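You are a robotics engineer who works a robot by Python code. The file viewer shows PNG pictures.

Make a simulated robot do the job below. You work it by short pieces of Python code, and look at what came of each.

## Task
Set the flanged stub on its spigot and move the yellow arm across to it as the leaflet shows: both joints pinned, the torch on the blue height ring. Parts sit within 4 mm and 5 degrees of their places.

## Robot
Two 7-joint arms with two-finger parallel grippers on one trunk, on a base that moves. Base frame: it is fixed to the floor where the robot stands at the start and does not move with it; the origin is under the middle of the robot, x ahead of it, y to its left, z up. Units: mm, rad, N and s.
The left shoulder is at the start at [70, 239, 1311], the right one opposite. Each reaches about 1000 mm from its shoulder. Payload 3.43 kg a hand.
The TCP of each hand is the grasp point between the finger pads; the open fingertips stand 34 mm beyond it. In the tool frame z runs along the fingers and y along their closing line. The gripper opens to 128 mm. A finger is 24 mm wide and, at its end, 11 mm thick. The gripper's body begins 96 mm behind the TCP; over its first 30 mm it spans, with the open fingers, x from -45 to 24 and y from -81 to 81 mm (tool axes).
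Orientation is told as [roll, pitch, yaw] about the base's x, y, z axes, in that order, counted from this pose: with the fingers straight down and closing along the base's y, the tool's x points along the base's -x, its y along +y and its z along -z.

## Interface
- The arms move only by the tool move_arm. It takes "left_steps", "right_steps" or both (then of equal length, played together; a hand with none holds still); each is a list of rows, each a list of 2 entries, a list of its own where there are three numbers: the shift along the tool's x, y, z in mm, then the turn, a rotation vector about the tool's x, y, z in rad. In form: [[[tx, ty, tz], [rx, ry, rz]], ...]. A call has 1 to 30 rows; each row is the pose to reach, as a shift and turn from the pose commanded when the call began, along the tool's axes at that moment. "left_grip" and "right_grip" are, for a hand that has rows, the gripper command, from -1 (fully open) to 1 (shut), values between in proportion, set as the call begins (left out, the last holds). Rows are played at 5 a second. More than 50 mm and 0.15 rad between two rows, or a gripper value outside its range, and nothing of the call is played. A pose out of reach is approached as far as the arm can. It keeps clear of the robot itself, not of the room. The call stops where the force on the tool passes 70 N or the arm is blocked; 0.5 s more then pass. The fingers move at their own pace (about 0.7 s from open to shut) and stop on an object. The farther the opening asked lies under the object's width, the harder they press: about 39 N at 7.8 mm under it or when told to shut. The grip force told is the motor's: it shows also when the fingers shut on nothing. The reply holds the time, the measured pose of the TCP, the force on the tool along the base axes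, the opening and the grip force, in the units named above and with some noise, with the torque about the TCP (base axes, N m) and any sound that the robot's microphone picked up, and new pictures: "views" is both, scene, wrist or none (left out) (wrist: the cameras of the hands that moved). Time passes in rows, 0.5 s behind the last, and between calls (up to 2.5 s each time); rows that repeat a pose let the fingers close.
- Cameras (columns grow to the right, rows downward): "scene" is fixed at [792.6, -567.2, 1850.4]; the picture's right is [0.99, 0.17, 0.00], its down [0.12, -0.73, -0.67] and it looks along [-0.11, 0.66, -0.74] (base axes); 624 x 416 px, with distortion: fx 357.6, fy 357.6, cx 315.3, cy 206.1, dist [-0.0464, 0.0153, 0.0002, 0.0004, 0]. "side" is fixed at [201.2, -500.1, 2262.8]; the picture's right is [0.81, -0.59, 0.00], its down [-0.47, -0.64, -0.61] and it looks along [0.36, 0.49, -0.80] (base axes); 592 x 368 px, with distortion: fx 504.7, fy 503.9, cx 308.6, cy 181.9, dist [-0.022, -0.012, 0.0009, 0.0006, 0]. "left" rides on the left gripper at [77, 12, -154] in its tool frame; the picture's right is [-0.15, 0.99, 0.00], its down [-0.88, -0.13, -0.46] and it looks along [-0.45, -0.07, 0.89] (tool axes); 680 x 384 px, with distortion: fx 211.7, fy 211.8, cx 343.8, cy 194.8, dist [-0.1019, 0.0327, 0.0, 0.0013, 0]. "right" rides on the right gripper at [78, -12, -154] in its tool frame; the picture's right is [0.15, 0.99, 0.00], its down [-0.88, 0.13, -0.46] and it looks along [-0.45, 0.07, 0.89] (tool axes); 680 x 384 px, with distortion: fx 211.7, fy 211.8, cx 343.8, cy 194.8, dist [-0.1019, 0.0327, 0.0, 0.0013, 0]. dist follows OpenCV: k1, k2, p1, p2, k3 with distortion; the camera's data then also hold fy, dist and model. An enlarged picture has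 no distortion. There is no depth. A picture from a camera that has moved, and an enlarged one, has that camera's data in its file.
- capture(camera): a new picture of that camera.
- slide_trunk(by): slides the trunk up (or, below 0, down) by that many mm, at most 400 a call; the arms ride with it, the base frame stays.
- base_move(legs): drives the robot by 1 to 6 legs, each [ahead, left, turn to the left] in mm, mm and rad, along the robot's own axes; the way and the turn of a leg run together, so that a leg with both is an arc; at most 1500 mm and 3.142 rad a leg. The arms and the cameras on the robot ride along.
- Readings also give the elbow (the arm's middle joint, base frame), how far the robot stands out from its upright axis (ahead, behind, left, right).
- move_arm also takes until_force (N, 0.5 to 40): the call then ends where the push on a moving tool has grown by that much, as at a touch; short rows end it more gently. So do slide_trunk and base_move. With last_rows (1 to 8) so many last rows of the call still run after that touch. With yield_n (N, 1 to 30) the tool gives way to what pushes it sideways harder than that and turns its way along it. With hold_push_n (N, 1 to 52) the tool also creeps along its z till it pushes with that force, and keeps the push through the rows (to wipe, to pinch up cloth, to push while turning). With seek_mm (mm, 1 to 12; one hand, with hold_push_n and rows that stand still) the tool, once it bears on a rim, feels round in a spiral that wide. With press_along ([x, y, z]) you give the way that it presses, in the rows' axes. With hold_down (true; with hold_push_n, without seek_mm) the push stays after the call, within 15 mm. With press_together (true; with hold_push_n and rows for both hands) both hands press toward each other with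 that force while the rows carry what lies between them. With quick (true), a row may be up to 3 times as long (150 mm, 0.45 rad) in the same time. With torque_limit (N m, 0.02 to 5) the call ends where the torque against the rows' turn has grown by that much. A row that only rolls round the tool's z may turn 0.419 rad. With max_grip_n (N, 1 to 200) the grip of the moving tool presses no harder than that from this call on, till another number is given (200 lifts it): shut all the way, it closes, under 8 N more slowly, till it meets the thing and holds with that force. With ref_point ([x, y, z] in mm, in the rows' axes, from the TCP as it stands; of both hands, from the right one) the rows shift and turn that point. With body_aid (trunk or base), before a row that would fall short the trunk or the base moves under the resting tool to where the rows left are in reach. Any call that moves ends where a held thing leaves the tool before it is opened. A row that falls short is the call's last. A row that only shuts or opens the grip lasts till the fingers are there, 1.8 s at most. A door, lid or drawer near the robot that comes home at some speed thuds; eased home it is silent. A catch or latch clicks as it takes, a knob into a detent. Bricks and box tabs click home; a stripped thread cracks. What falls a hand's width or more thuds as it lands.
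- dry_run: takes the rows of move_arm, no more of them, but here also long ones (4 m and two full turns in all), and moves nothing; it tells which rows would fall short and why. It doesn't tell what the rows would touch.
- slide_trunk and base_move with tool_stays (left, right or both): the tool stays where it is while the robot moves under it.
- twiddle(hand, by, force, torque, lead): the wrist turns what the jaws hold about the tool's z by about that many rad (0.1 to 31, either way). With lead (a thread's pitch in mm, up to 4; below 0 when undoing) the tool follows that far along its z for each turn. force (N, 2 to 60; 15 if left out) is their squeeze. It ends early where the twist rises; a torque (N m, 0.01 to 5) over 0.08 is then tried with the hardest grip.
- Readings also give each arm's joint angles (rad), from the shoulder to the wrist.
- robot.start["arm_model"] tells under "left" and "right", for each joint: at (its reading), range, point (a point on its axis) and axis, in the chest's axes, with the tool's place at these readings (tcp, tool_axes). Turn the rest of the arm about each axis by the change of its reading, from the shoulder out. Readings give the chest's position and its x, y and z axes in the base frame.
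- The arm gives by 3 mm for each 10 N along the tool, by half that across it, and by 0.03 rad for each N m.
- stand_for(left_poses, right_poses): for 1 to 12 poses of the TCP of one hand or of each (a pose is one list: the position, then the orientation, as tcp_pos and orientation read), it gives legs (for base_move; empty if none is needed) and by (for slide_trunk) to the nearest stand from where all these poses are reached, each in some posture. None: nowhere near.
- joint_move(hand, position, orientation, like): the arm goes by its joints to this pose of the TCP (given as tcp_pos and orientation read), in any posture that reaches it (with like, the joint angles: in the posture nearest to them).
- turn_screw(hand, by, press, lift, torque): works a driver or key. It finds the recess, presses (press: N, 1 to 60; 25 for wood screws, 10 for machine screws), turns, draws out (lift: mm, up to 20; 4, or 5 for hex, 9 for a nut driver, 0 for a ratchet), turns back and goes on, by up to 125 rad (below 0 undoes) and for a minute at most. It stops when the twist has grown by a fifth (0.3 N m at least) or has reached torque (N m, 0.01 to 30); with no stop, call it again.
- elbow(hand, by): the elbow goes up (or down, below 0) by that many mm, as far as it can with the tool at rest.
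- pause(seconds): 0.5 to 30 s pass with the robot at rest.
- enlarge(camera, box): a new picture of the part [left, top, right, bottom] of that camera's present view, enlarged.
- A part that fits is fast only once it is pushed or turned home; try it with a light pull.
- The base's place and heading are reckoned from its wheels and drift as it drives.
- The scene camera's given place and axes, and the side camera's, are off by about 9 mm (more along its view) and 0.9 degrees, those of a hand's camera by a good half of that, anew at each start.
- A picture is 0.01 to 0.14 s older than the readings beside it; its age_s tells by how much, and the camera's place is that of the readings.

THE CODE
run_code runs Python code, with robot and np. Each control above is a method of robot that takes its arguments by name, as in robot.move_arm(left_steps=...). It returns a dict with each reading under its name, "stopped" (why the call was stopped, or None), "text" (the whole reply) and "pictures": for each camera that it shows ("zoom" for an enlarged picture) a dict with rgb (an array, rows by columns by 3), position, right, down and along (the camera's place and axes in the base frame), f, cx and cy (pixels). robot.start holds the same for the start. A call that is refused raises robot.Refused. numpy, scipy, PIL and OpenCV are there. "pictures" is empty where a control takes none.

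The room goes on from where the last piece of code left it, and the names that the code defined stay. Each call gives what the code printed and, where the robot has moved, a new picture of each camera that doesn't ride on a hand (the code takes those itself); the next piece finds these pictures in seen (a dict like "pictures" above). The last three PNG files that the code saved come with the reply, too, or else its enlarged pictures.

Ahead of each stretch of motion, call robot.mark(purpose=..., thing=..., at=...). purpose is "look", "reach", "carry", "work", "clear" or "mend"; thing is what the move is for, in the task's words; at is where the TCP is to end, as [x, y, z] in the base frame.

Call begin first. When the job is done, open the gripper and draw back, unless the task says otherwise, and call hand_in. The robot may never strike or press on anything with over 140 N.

Request:
begin()

```text
The code runs in /workdir/runs/start0.
time_s: 0.0
left_tcp_pos: [475.4, 390.5, 1314.5]
left_orientation: [0.001, -0.001, 0.001]
left_contact_force: [-0.1, 0.1, 0.2]
left_torque: [0.02, -0.02, 0.0]
left_opening: 128.1
left_grasp_force: 0.1
left_joint angles: [-0.318, 2.236, 0.552, 1.943, 2.206, -1.473, 0.63]
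left_elbow: [180.8, 565.3, 1565.8]
right_tcp_pos: [358.7, -45.4, 1370.3]
right_orientation: [0.001, 0.003, 0.0]
right_contact_force: [0.7, 0.0, -0.2]
right_torque: [0.01, 0.0, -0.02]
right_opening: 127.9
right_grasp_force: 0.0
right_joint angles: [1.997, 0.339, -1.112, 2.072, -0.906, 1.85, -1.216]
right_elbow: [439.6, -353.8, 1497.2]
trunk travel left (down, up): [-791.0, 149.0]
robot x, y, heading: [-0.1, -0.6, -0.004]
stands out: [530.0, 299.0, 656.0, 428.0]
chest position: [3.8, 2.5, 1311.1]
chest axes: [[1.0, 0.0, -0.0032], [0.0, 1.0, -0.0012], [0.0032, 0.0012, 1.0]]
at 0 s; pictures: scene, side
```

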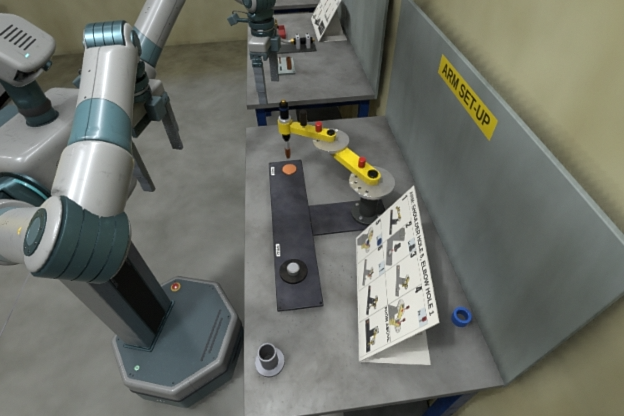

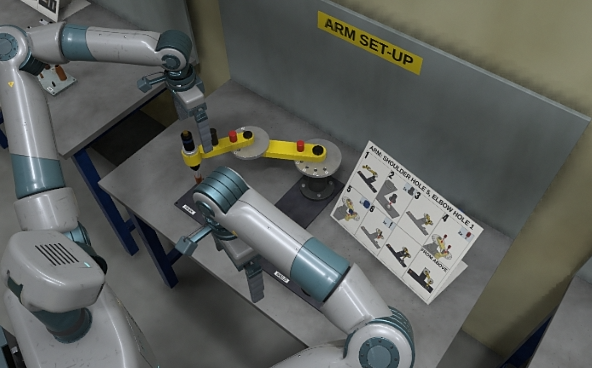

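```python
from PIL import Image
import cv2
def save(p,name):
    Image.fromarray(np.asarray(p['rgb']).astype(np.uint8)).save(name)
def zoom(cam,box,name):
    r=robot.enlarge(camera=cam,box=box)
    p=r['pictures']['zoom']
    save(p,name)
    return p
z1=zoom('side',[325,135,490,305],'z1.png')
print({k:(v if k!='rgb' else v.shape) for k,v in z1.items()})
z2=zoom('scene',[260,90,410,240],'z2.png')
z3=zoom('scene',[340,180,460,370],'z3.png')
print(robot.start.keys())
print(robot.start['arm_model'])
```

```text
{'position': array([ 201.2, -500.1, 2262.8]), 'right': array([ 0.8103, -0.586 ,  0.    ]), 'down': array([-0.466 , -0.6445, -0.6062]), 'along': array([ 0.3552,  0.4912, -0.7953]), 'f': 1102.4, 'cx': 79.1, 'cy': 103.0, 'age_s': 0.047, 'rgb': (373, 592, 3)}
dict_keys(['stopped', 'text', 'time_s', 'left_tcp_pos', 'left_orientation', 'left_contact_force', 'left_torque', 'left_opening', 'left_grasp_force', 'left_joint angles', 'left_elbow', 'right_tcp_pos', 'right_orientation', 'right_contact_force', 'right_torque', 'right_opening', 'right_grasp_force', 'right_joint angles', 'right_elbow', 'trunk travel left (down, up)', 'robot x, y, heading', 'stands out', 'chest position', 'chest axes', 'pictures', 'arm_model'])
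{'left': {'at': [-0.3173, 2.23594, 0.551, 1.94185, 2.20592, -1.47341, 0.63059], 'range': [[-1.15192, 2.96706], [-0.40143, 2.56563], [-2.56563, 2.56563], [0.03491, 2.51327], [-2.86234, 2.86234], [-2.00713, 2.00713], [-3.00197, 3.00197]], 'point': [[65.7, 161.7, 0.8], [65.7, 237.8, 0.9], [90.2, 338.9, 76.4], [178.0, 564.0, 256.9], [281.6, 521.0, 266.2], [465.8, 386.8, 244.8], [466.1, 386.9, 189.8]], 'axis': [[0.0, -1.0, -0.0012], [0.9511, 0.0004, -0.3089], [-0.1906, -0.7861, -0.588], [0.2909, 0.5268, -0.7987], [-0.8046, 0.5863, 0.0937], [-0.5893, -0.8079, -0.0047], [-0.0057, -0.0017, 1.0]], 'slides': [False, False, False, False, False, False, False], 'tcp': [467.1, 387.2, 8.8], 'tool_axes': [[-1.0, -0.0005, -0.0057], [-0.0005, 1.0, 0.0017], [0.0057, 0.0017, -1.0]]}, 'right': {'at': [1.99735, 0.33912, -1.11143, 2.07136, -0.90513, 1.84935, -1.21597], 'range': [[-1.15192, 2.96706], [-0.40143, 2.56563], [-2.56563, 2.56563], [0.03491, 2.51327], [-2.86234, 2.86234], [-2.00713, 2.00713], [-3.00197, 3.00197]], 'point': [[65.8, -164.9, 0.4], [65.8, -241.1, 0.3], [175.9, -283.9, 50.7], [435.8, -356.2, 185.7], [425.5, -255.5, 234.9], [348.7, -49.3, 297.8], [349.0, -49.2, 242.8]], 'axis': [[0.0, -1.0, -0.0012], [0.4167, 0.0011, -0.909], [0.8573, -0.3331, 0.3926], [-0.5076, -0.4191, 0.7528], [-0.3358, 0.9009, 0.2751], [-0.9376, -0.3478, -0.0055], [0.0051, 0.0021, -1.0]], 'slides': [False, False, False, False, False, False, False], 'tcp': [349.9, -48.8, 61.9], 'tool_axes': [[-1.0, -0.0005, -0.0051], [-0.0005, 1.0, 0.0021], [0.0051, 0.0021, -1.0]]}}
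at 0 s; pictures: z1.png, z2.png, z3.png
```

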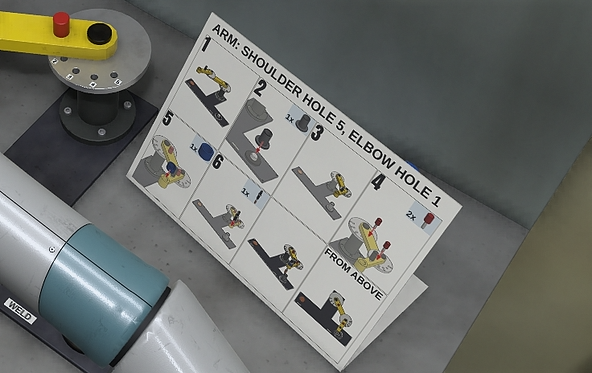

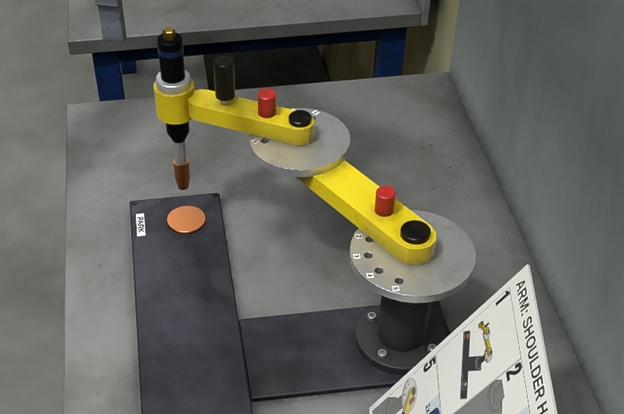

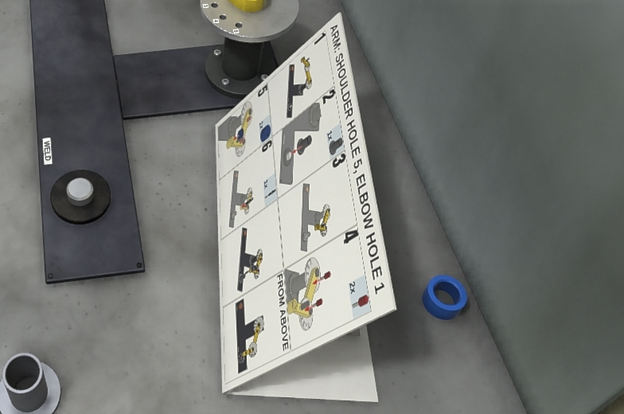

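```python
a=zoom('side',[350,145,410,205],'z1.png')
b=zoom('side',[395,175,465,260],'z2.png')
c=zoom('side',[328,180,400,255],'z3.png')
print(a['f'],b['f'],c['f'])
```

```text
3128.8 2209.4 2505.9
at 0 s; pictures: z1.png, z2.png, z3.png
```

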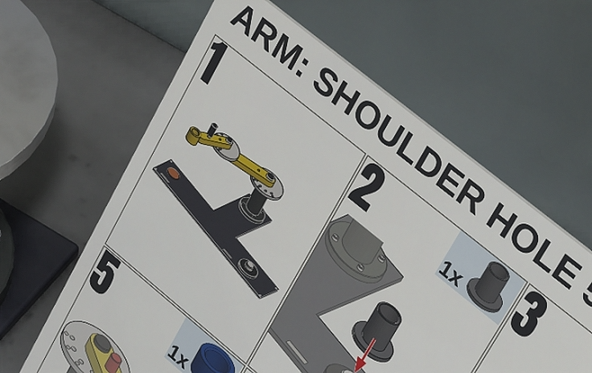

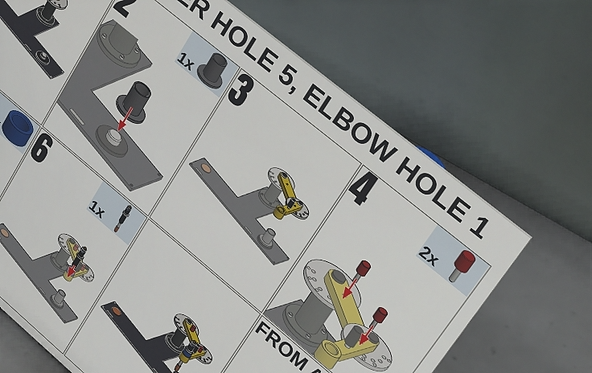

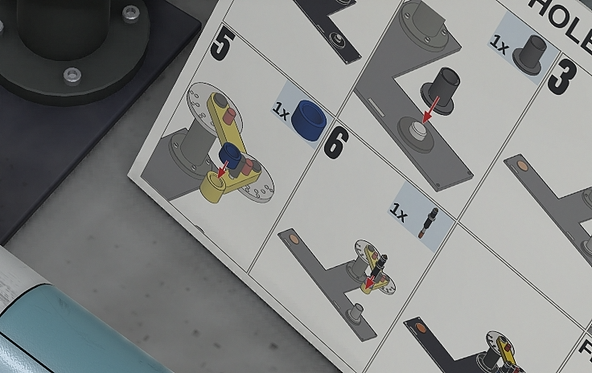

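```python
def ray(p,u,v):
    if 'dist' in p and p['dist'] is not None:
        K=np.array([[p['f'],0,p['cx']],[0,p.get('fy',p['f']),p['cy']],[0,0,1.]])
        x,y=cv2.undistortPoints(np.array([[[u,v]]],float),K,np.array(p['dist'],float))[0,0]
    else:
        x,y=(u-p['cx'])/p['f'],(v-p['cy'])/p['f']
    d=np.array(p['along'])+x*np.array(p['right'])+y*np.array(p['down'])
    return np.array(p['position'],float),d/np.linalg.norm(d)
def proj(p,X):
    X=np.atleast_2d(np.array(X,float))-np.array(p['position'])
    c=np.stack([X@p['right'],X@p['down'],X@p['along']],1)
    if 'dist' in p and p['dist'] is not None:
        K=np.array([[p['f'],0,p['cx']],[0,p.get('fy',p['f']),p['cy']],[0,0,1.]])
        return cv2.projectPoints(c,np.zeros(3),np.zeros(3),K,np.array(p['dist'],float))[0][:,0]
    return np.stack([p['cx']+p['f']*c[:,0]/c[:,2],p['cy']+p['f']*c[:,1]/c[:,2]],1)
def onz(p,u,v,z):
    o,d=ray(p,u,v); return o+d*(z-o[2])/d[2]
def tri(*obs):
    A=np.zeros((3,3));b=np.zeros(3);R=[]
    for p,u,v in obs:
        o,d=ray(p,u,v);M=np.eye(3)-np.outer(d,d);A+=M;b+=M@o;R.append((o,M))
    X=np.linalg.solve(A,b)
    return X,[round(float(np.linalg.norm(M@(X-o))),1) for o,M in R]
S=robot.start['pictures']['scene'];D=robot.start['pictures']['side']
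print({k:v for k,v in S.items() if k!='rgb'})
def up(p,name,k=2):
    im=Image.fromarray(np.asarray(p['rgb']).astype(np.uint8)); im.resize((im.width*k,im.height*k),Image.LANCZOS).save(name)
a=zoom('side',[370,240,450,300],'z1.png');up(a,'z1.png')
b=zoom('side',[405,200,470,262],'z2.png');up(b,'z2.png')
c=zoom('side',[328,188,410,250],'z3.png');up(c,'z3.png')
```

```text
{'position': array([ 792.6, -567.2, 1850.4]), 'right': array([0.986, 0.167, 0.   ]), 'down': array([ 0.1239, -0.7316, -0.6704]), 'along': array([-0.112,  0.661, -0.742]), 'f': 357.6, 'cx': 315.3, 'cy': 206.1, 'fy': 357.6, 'dist': array([-0.0464,  0.0153,  0.0002,  0.0004,  0.    ]), 'model': 'radial', 'age_s': 0.024}
at 0 s; pictures: z1.png, z2.png, z3.png
```

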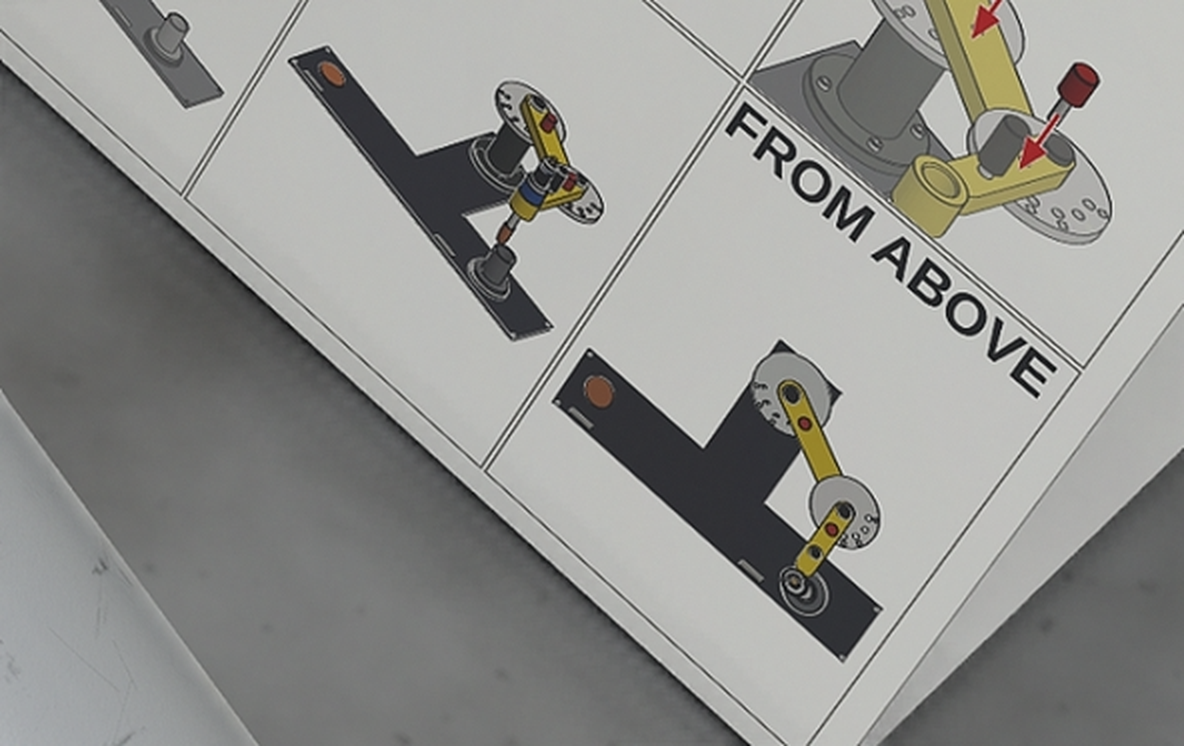

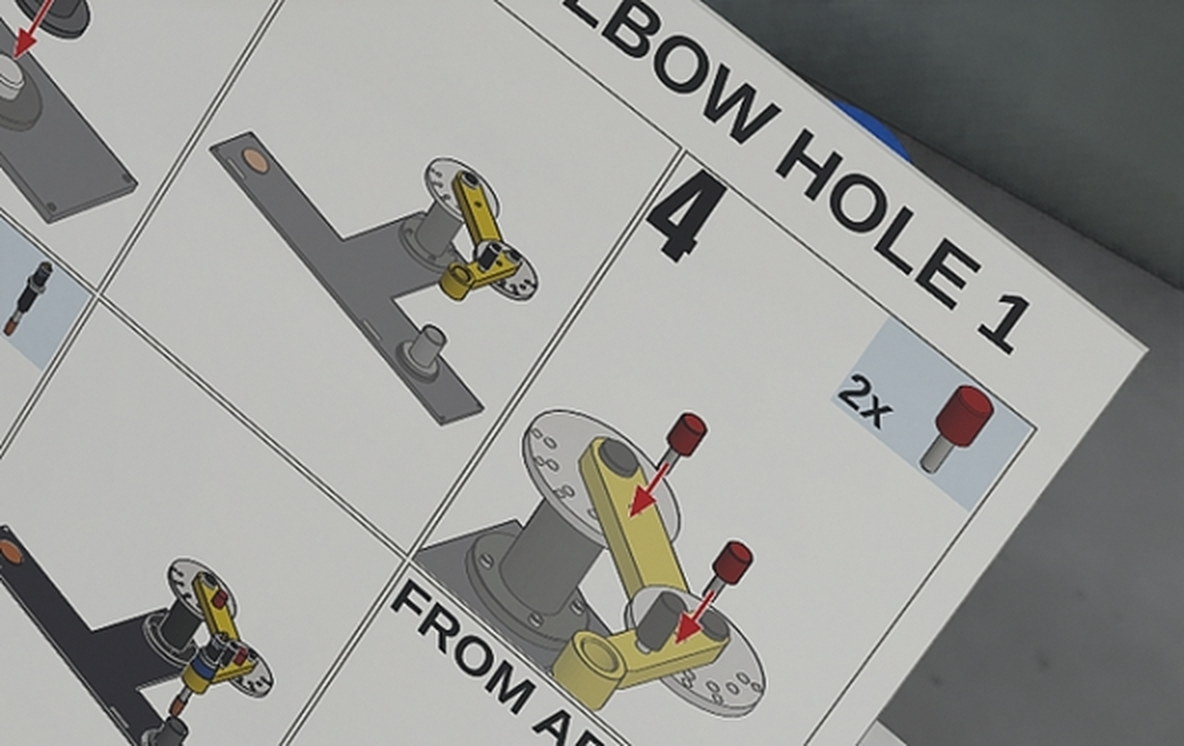

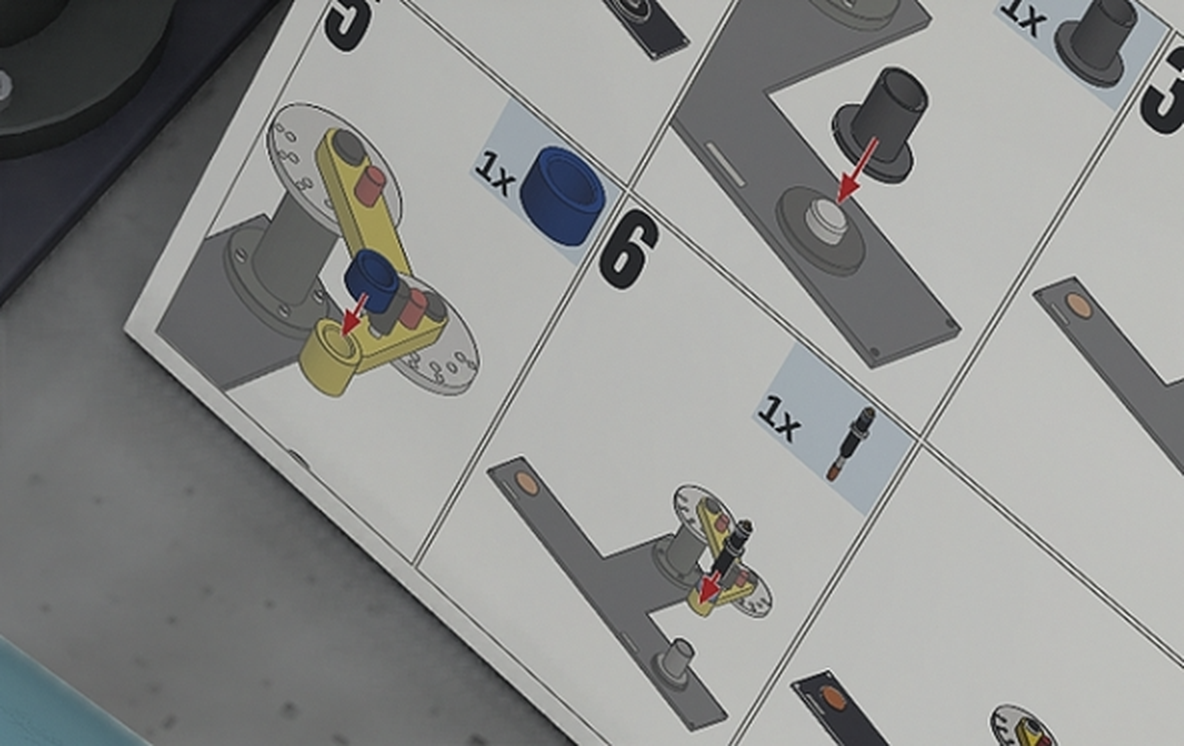

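```python
sA=zoom('scene',[262,95,366,164],'z1.png');up(sA,'z1.png')
sB=zoom('scene',[320,150,424,228],'z2.png');up(sB,'z2.png')
dA=zoom('side',[172,120,276,185],'z3.png');up(dA,'z3.png')
print(sA['rgb'].shape,dA['rgb'].shape)
```

```text
(414, 624, 3) (373, 592, 3)
at 0 s; pictures: z1.png, z2.png, z3.png
```

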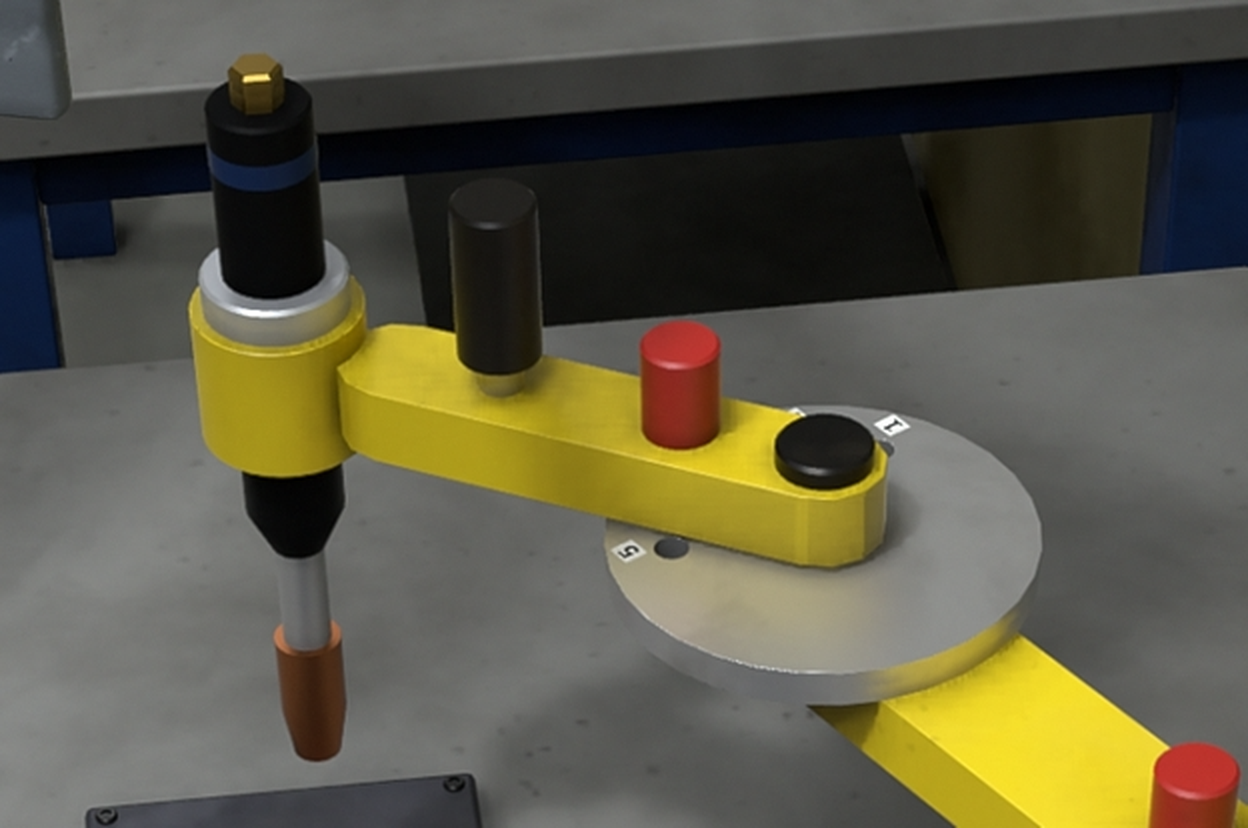

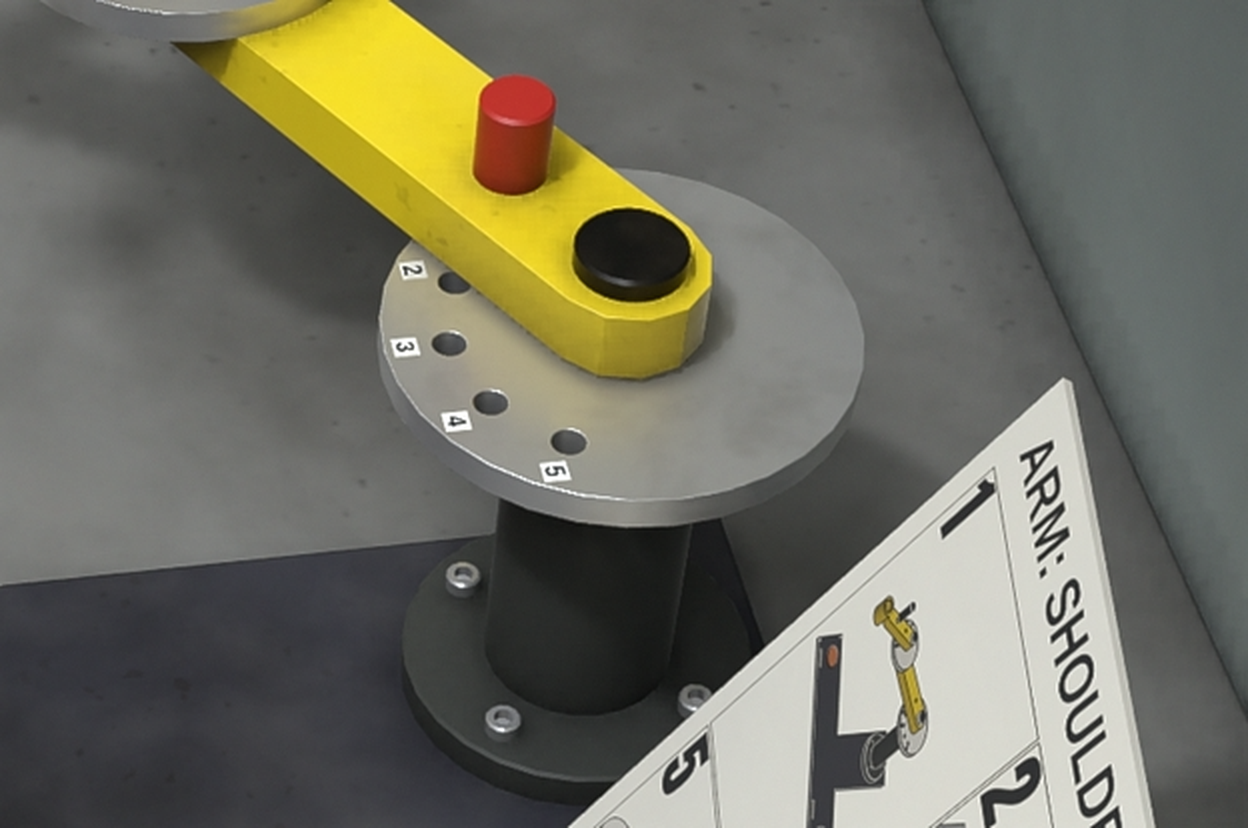

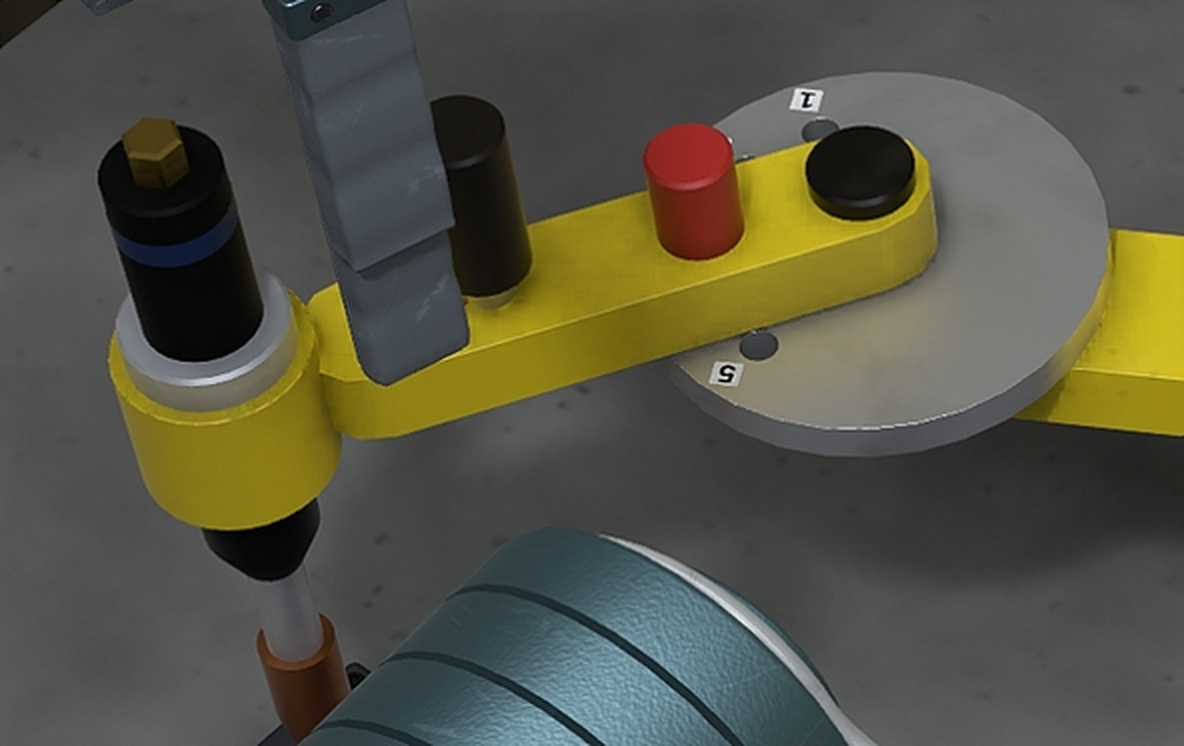

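```python
dB=zoom('side',[260,132,364,205],'z1.png');up(dB,'z1.png')
sC=zoom('scene',[245,240,349,315],'z2.png');up(sC,'z2.png')
sD=zoom('scene',[225,325,329,394],'z3.png');up(sD,'z3.png')
```

```text
at 0 s; pictures: z1.png, z2.png, z3.png
```

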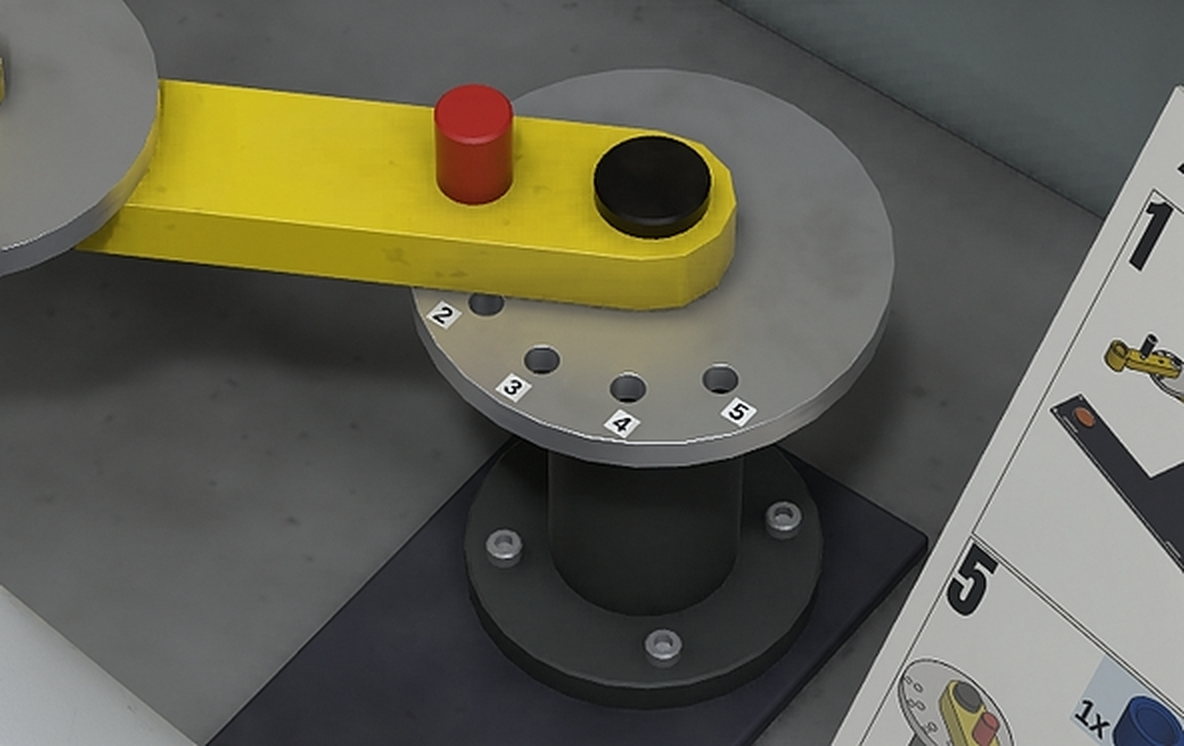

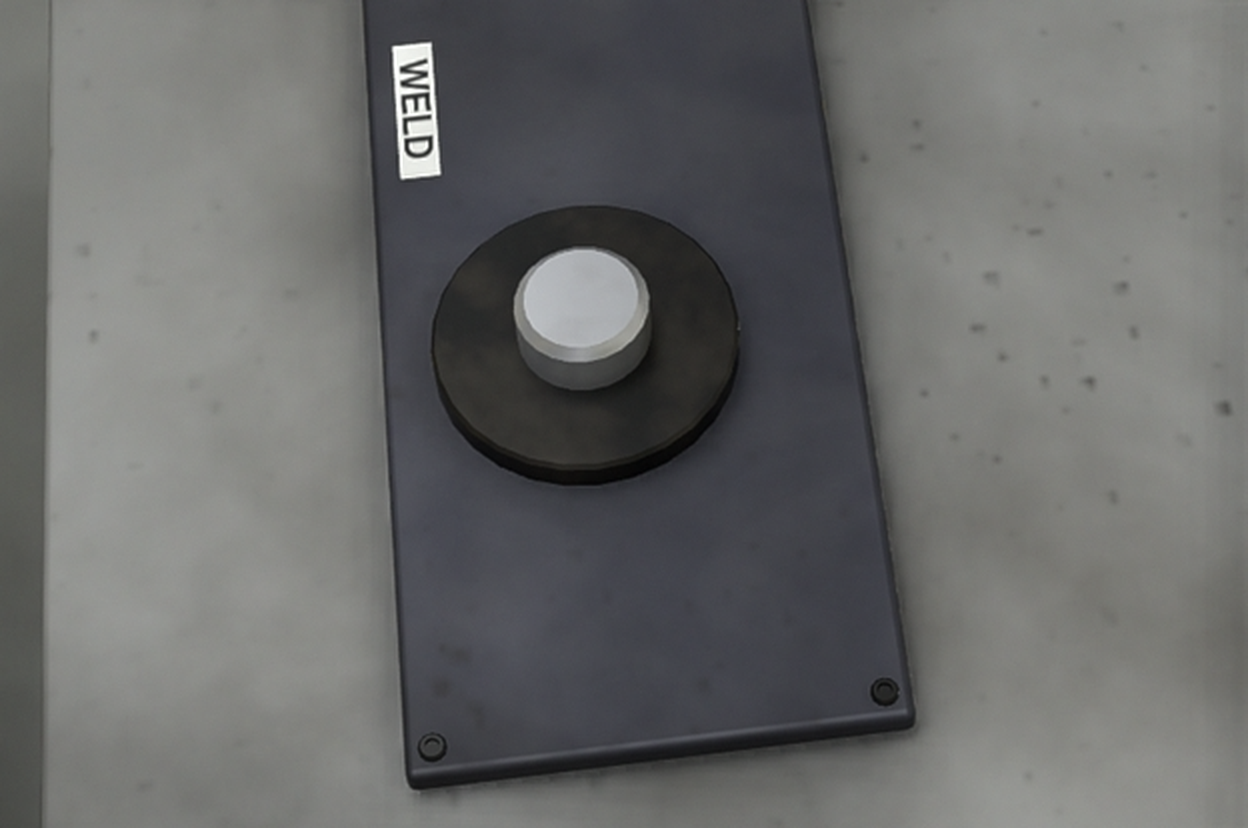

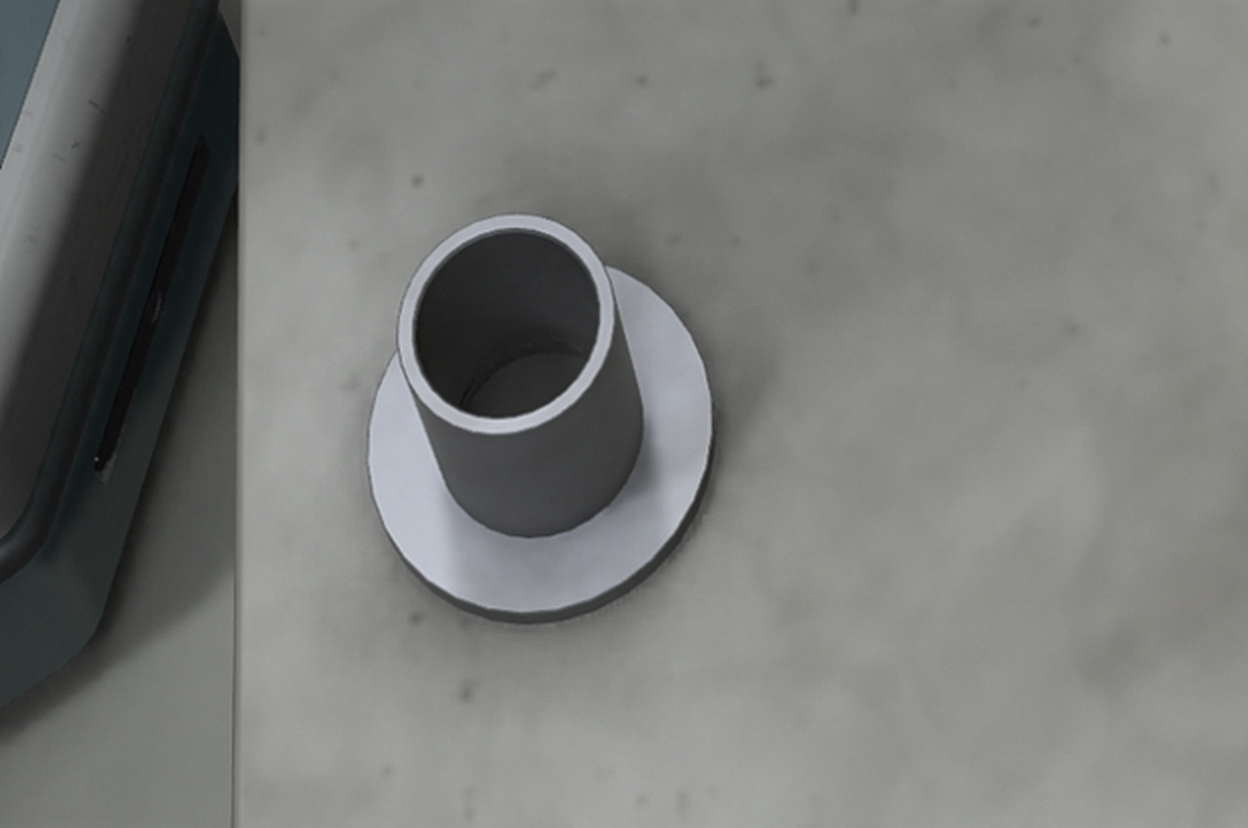

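```python
L0=robot.capture(camera='left')['pictures']['left'];up(L0,'z1.png')
R0=robot.capture(camera='right')['pictures']['right'];up(R0,'z2.png')
sE=zoom('scene',[405,285,509,354],'z3.png');up(sE,'z3.png')
print({k:v for k,v in L0.items() if k!='rgb'});print({k:v for k,v in R0.items() if k!='rgb'})
```

```text
{'position': array([ 398.3,  401.6, 1468.4]), 'right': array([ 1.464e-01,  9.892e-01, -3.000e-04]), 'down': array([ 0.8811, -0.1302,  0.4546]), 'along': array([ 0.4497, -0.0668, -0.8907]), 'f': 211.7, 'cx': 343.8, 'cy': 194.8, 'fy': 211.8, 'dist': array([-0.1019,  0.0327,  0.    ,  0.0013,  0.    ]), 'model': 'radial', 'age_s': 0.037}
{'position': array([ 282.9,  -55.9, 1523. ]), 'right': array([-1.487e-01,  9.889e-01,  3.000e-04]), 'down': array([0.8811, 0.1323, 0.4541]), 'along': array([ 0.449 ,  0.0677, -0.891 ]), 'f': 211.7, 'cx': 343.8, 'cy': 194.8, 'fy': 211.8, 'dist': array([-0.1019,  0.0327,  0.    ,  0.0013,  0.    ]), 'model': 'radial', 'age_s': 0.049}
at 0 s; pictures: z1.png, z2.png, z3.png
```

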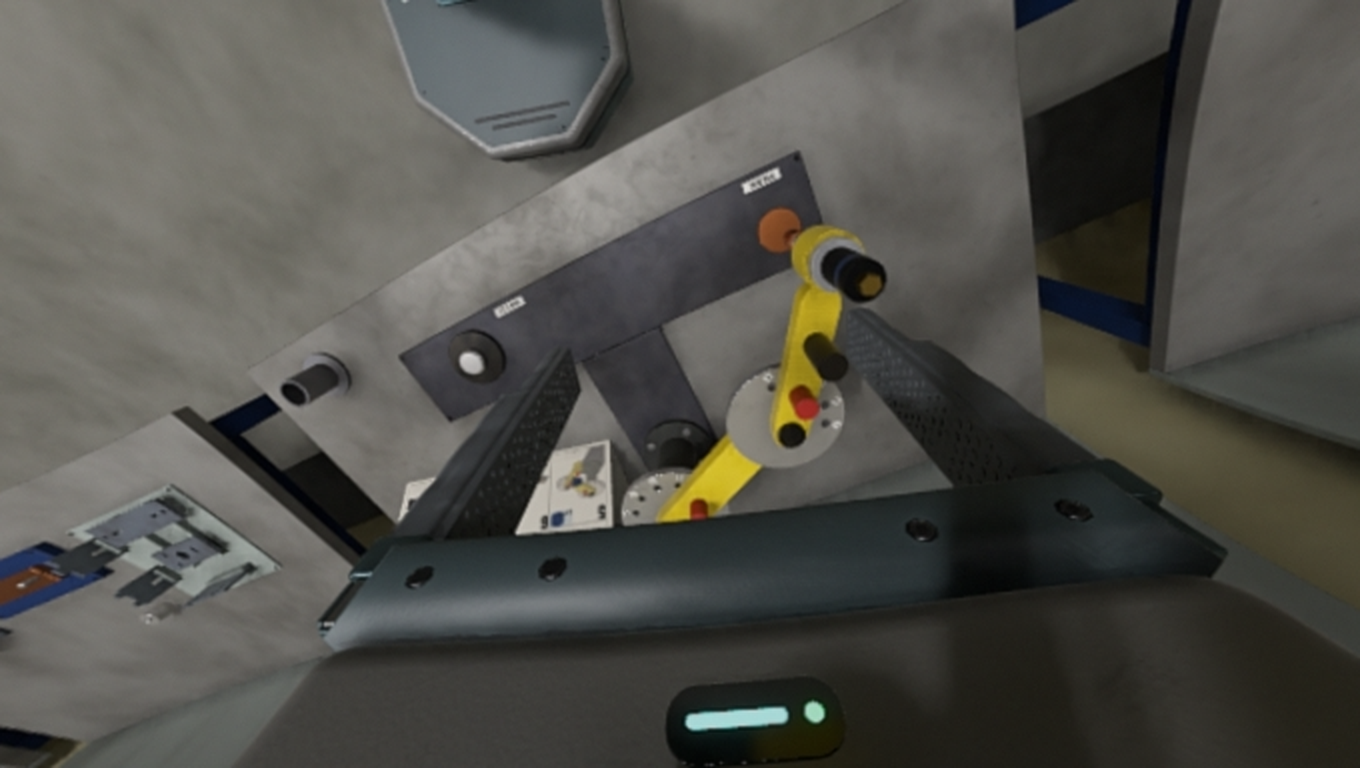

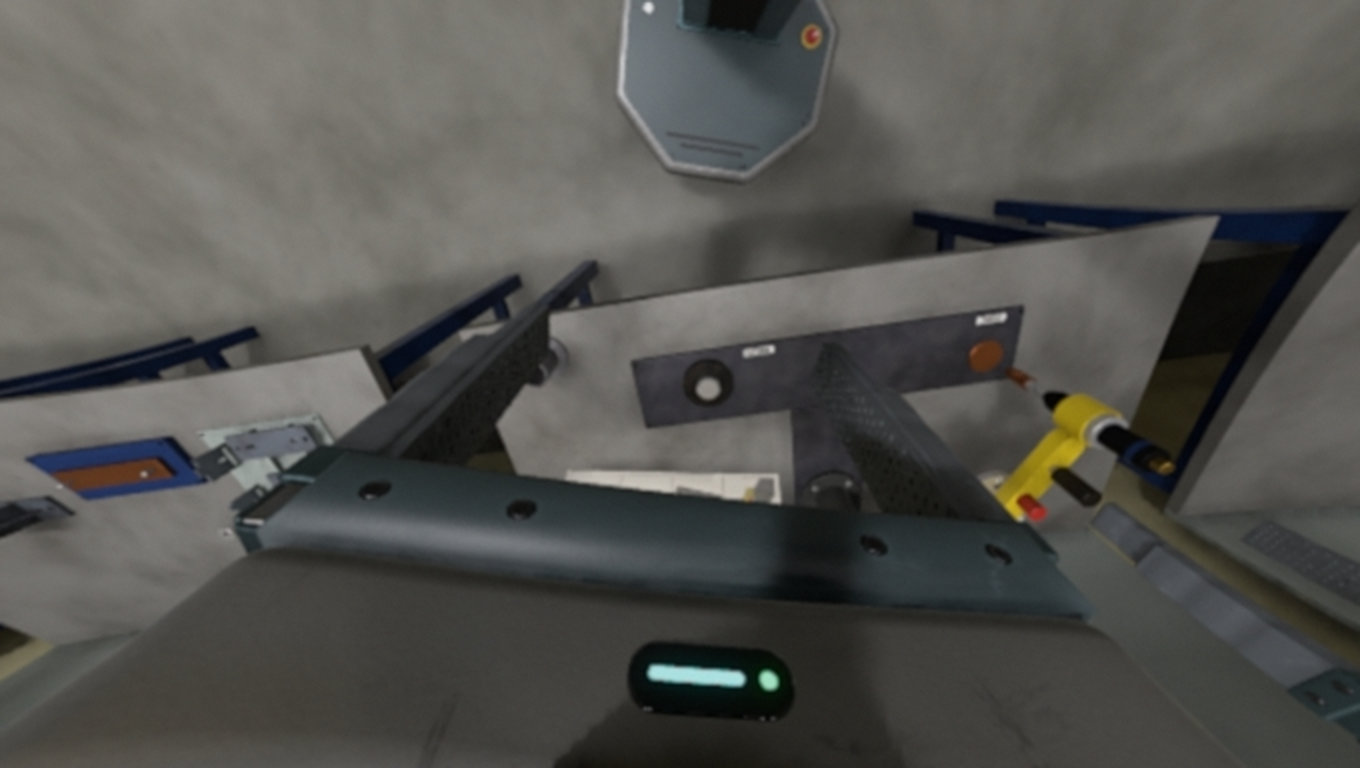

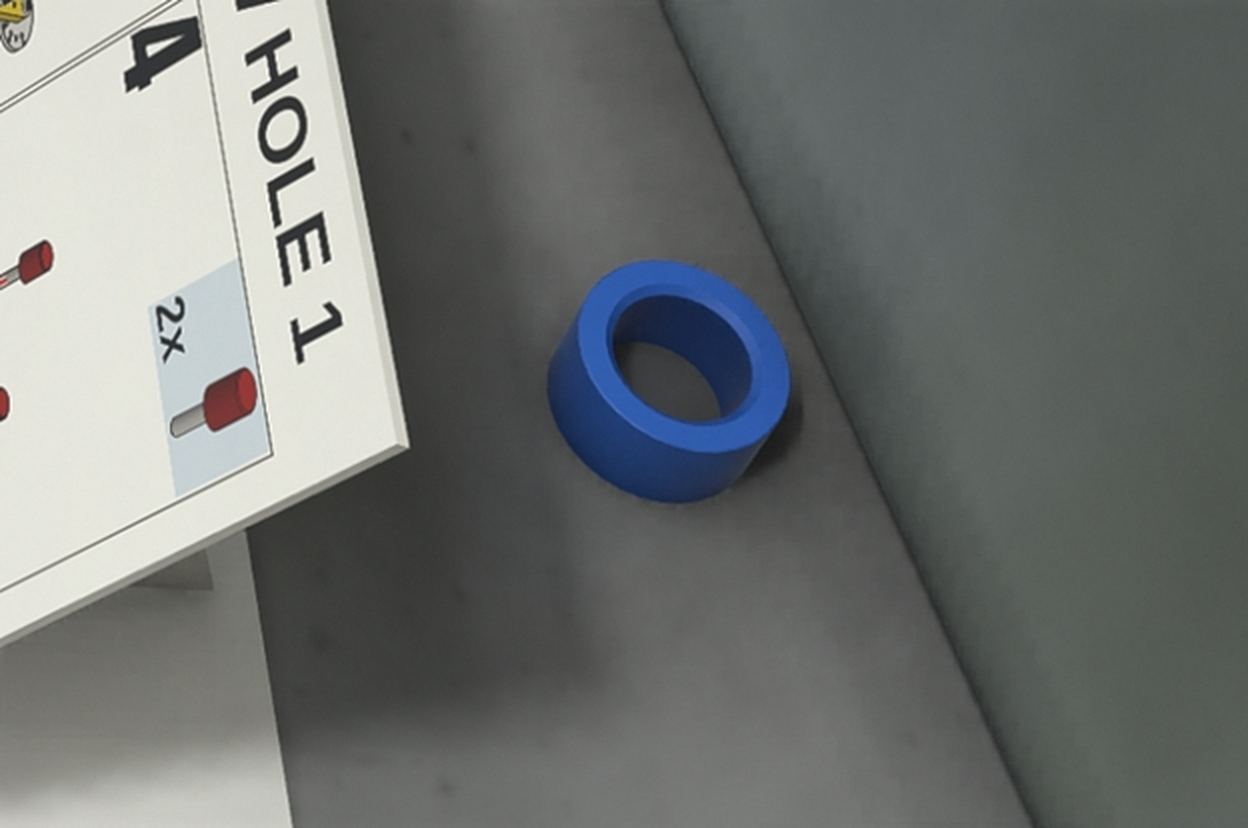

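```python
lA=zoom('left',[340,105,460,240],'z1.png');up(lA,'z1.png')
lB=zoom('left',[120,135,300,225],'z2.png');up(lB,'z2.png')
lC=zoom('left',[330,65,450,135],'z3.png');up(lC,'z3.png')
print(lA['rgb'].shape,lA['f'])
```

```text
(385, 680, 3) 580.2
at 0 s; pictures: z1.png, z2.png, z3.png
```

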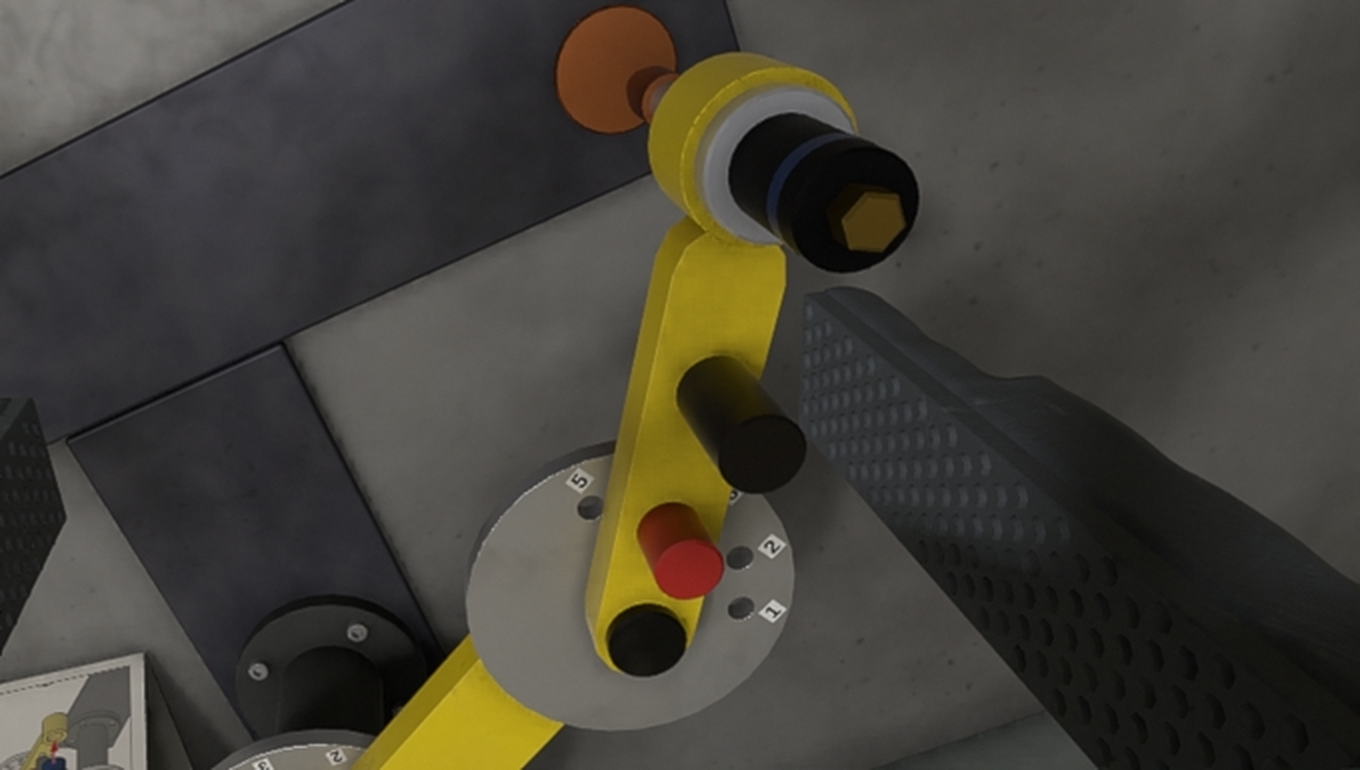

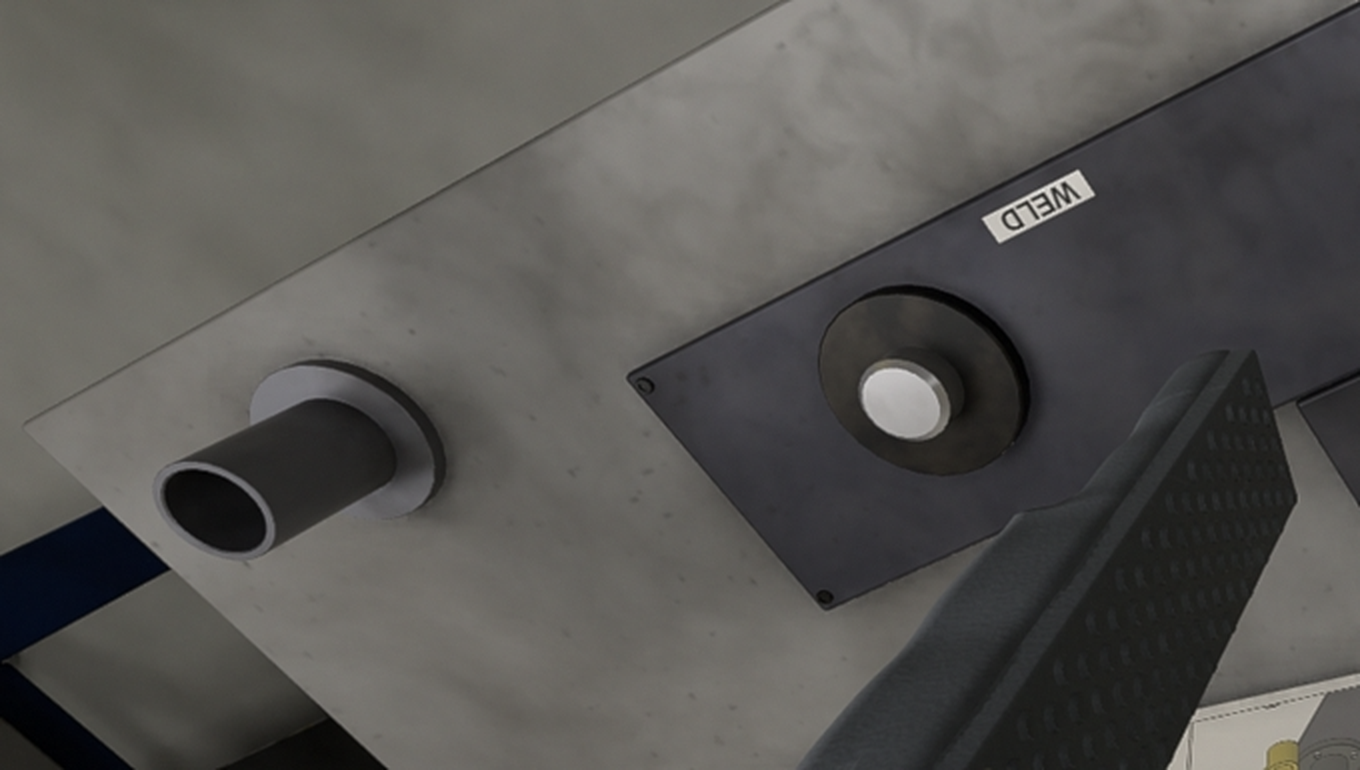

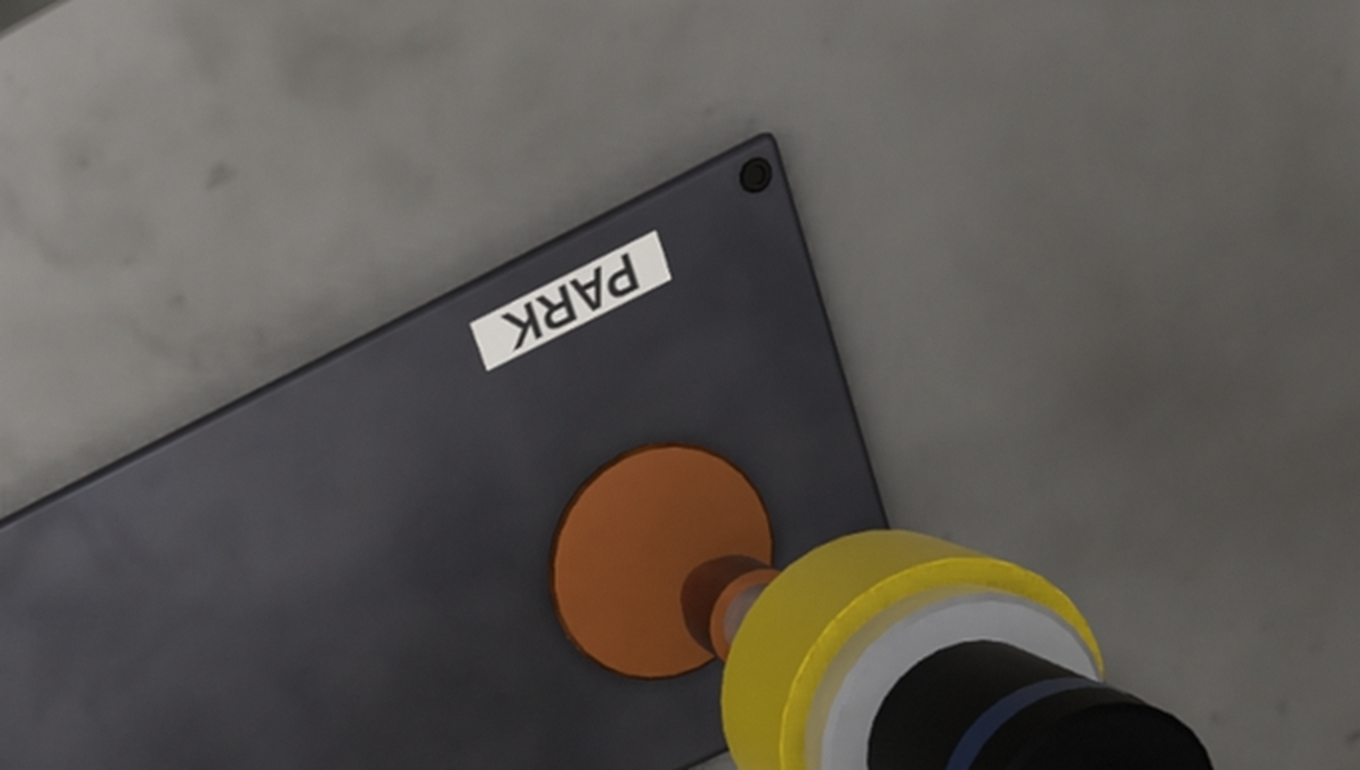

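```python
rA=zoom('right',[470,140,610,270],'z1.png');up(rA,'z1.png')
rB=zoom('right',[275,160,435,255],'z2.png');up(rB,'z2.png')
lD=zoom('left',[280,180,430,265],'z3.png');up(lD,'z3.png')
```

```text
at 0 s; pictures: z1.png, z2.png, z3.png
```

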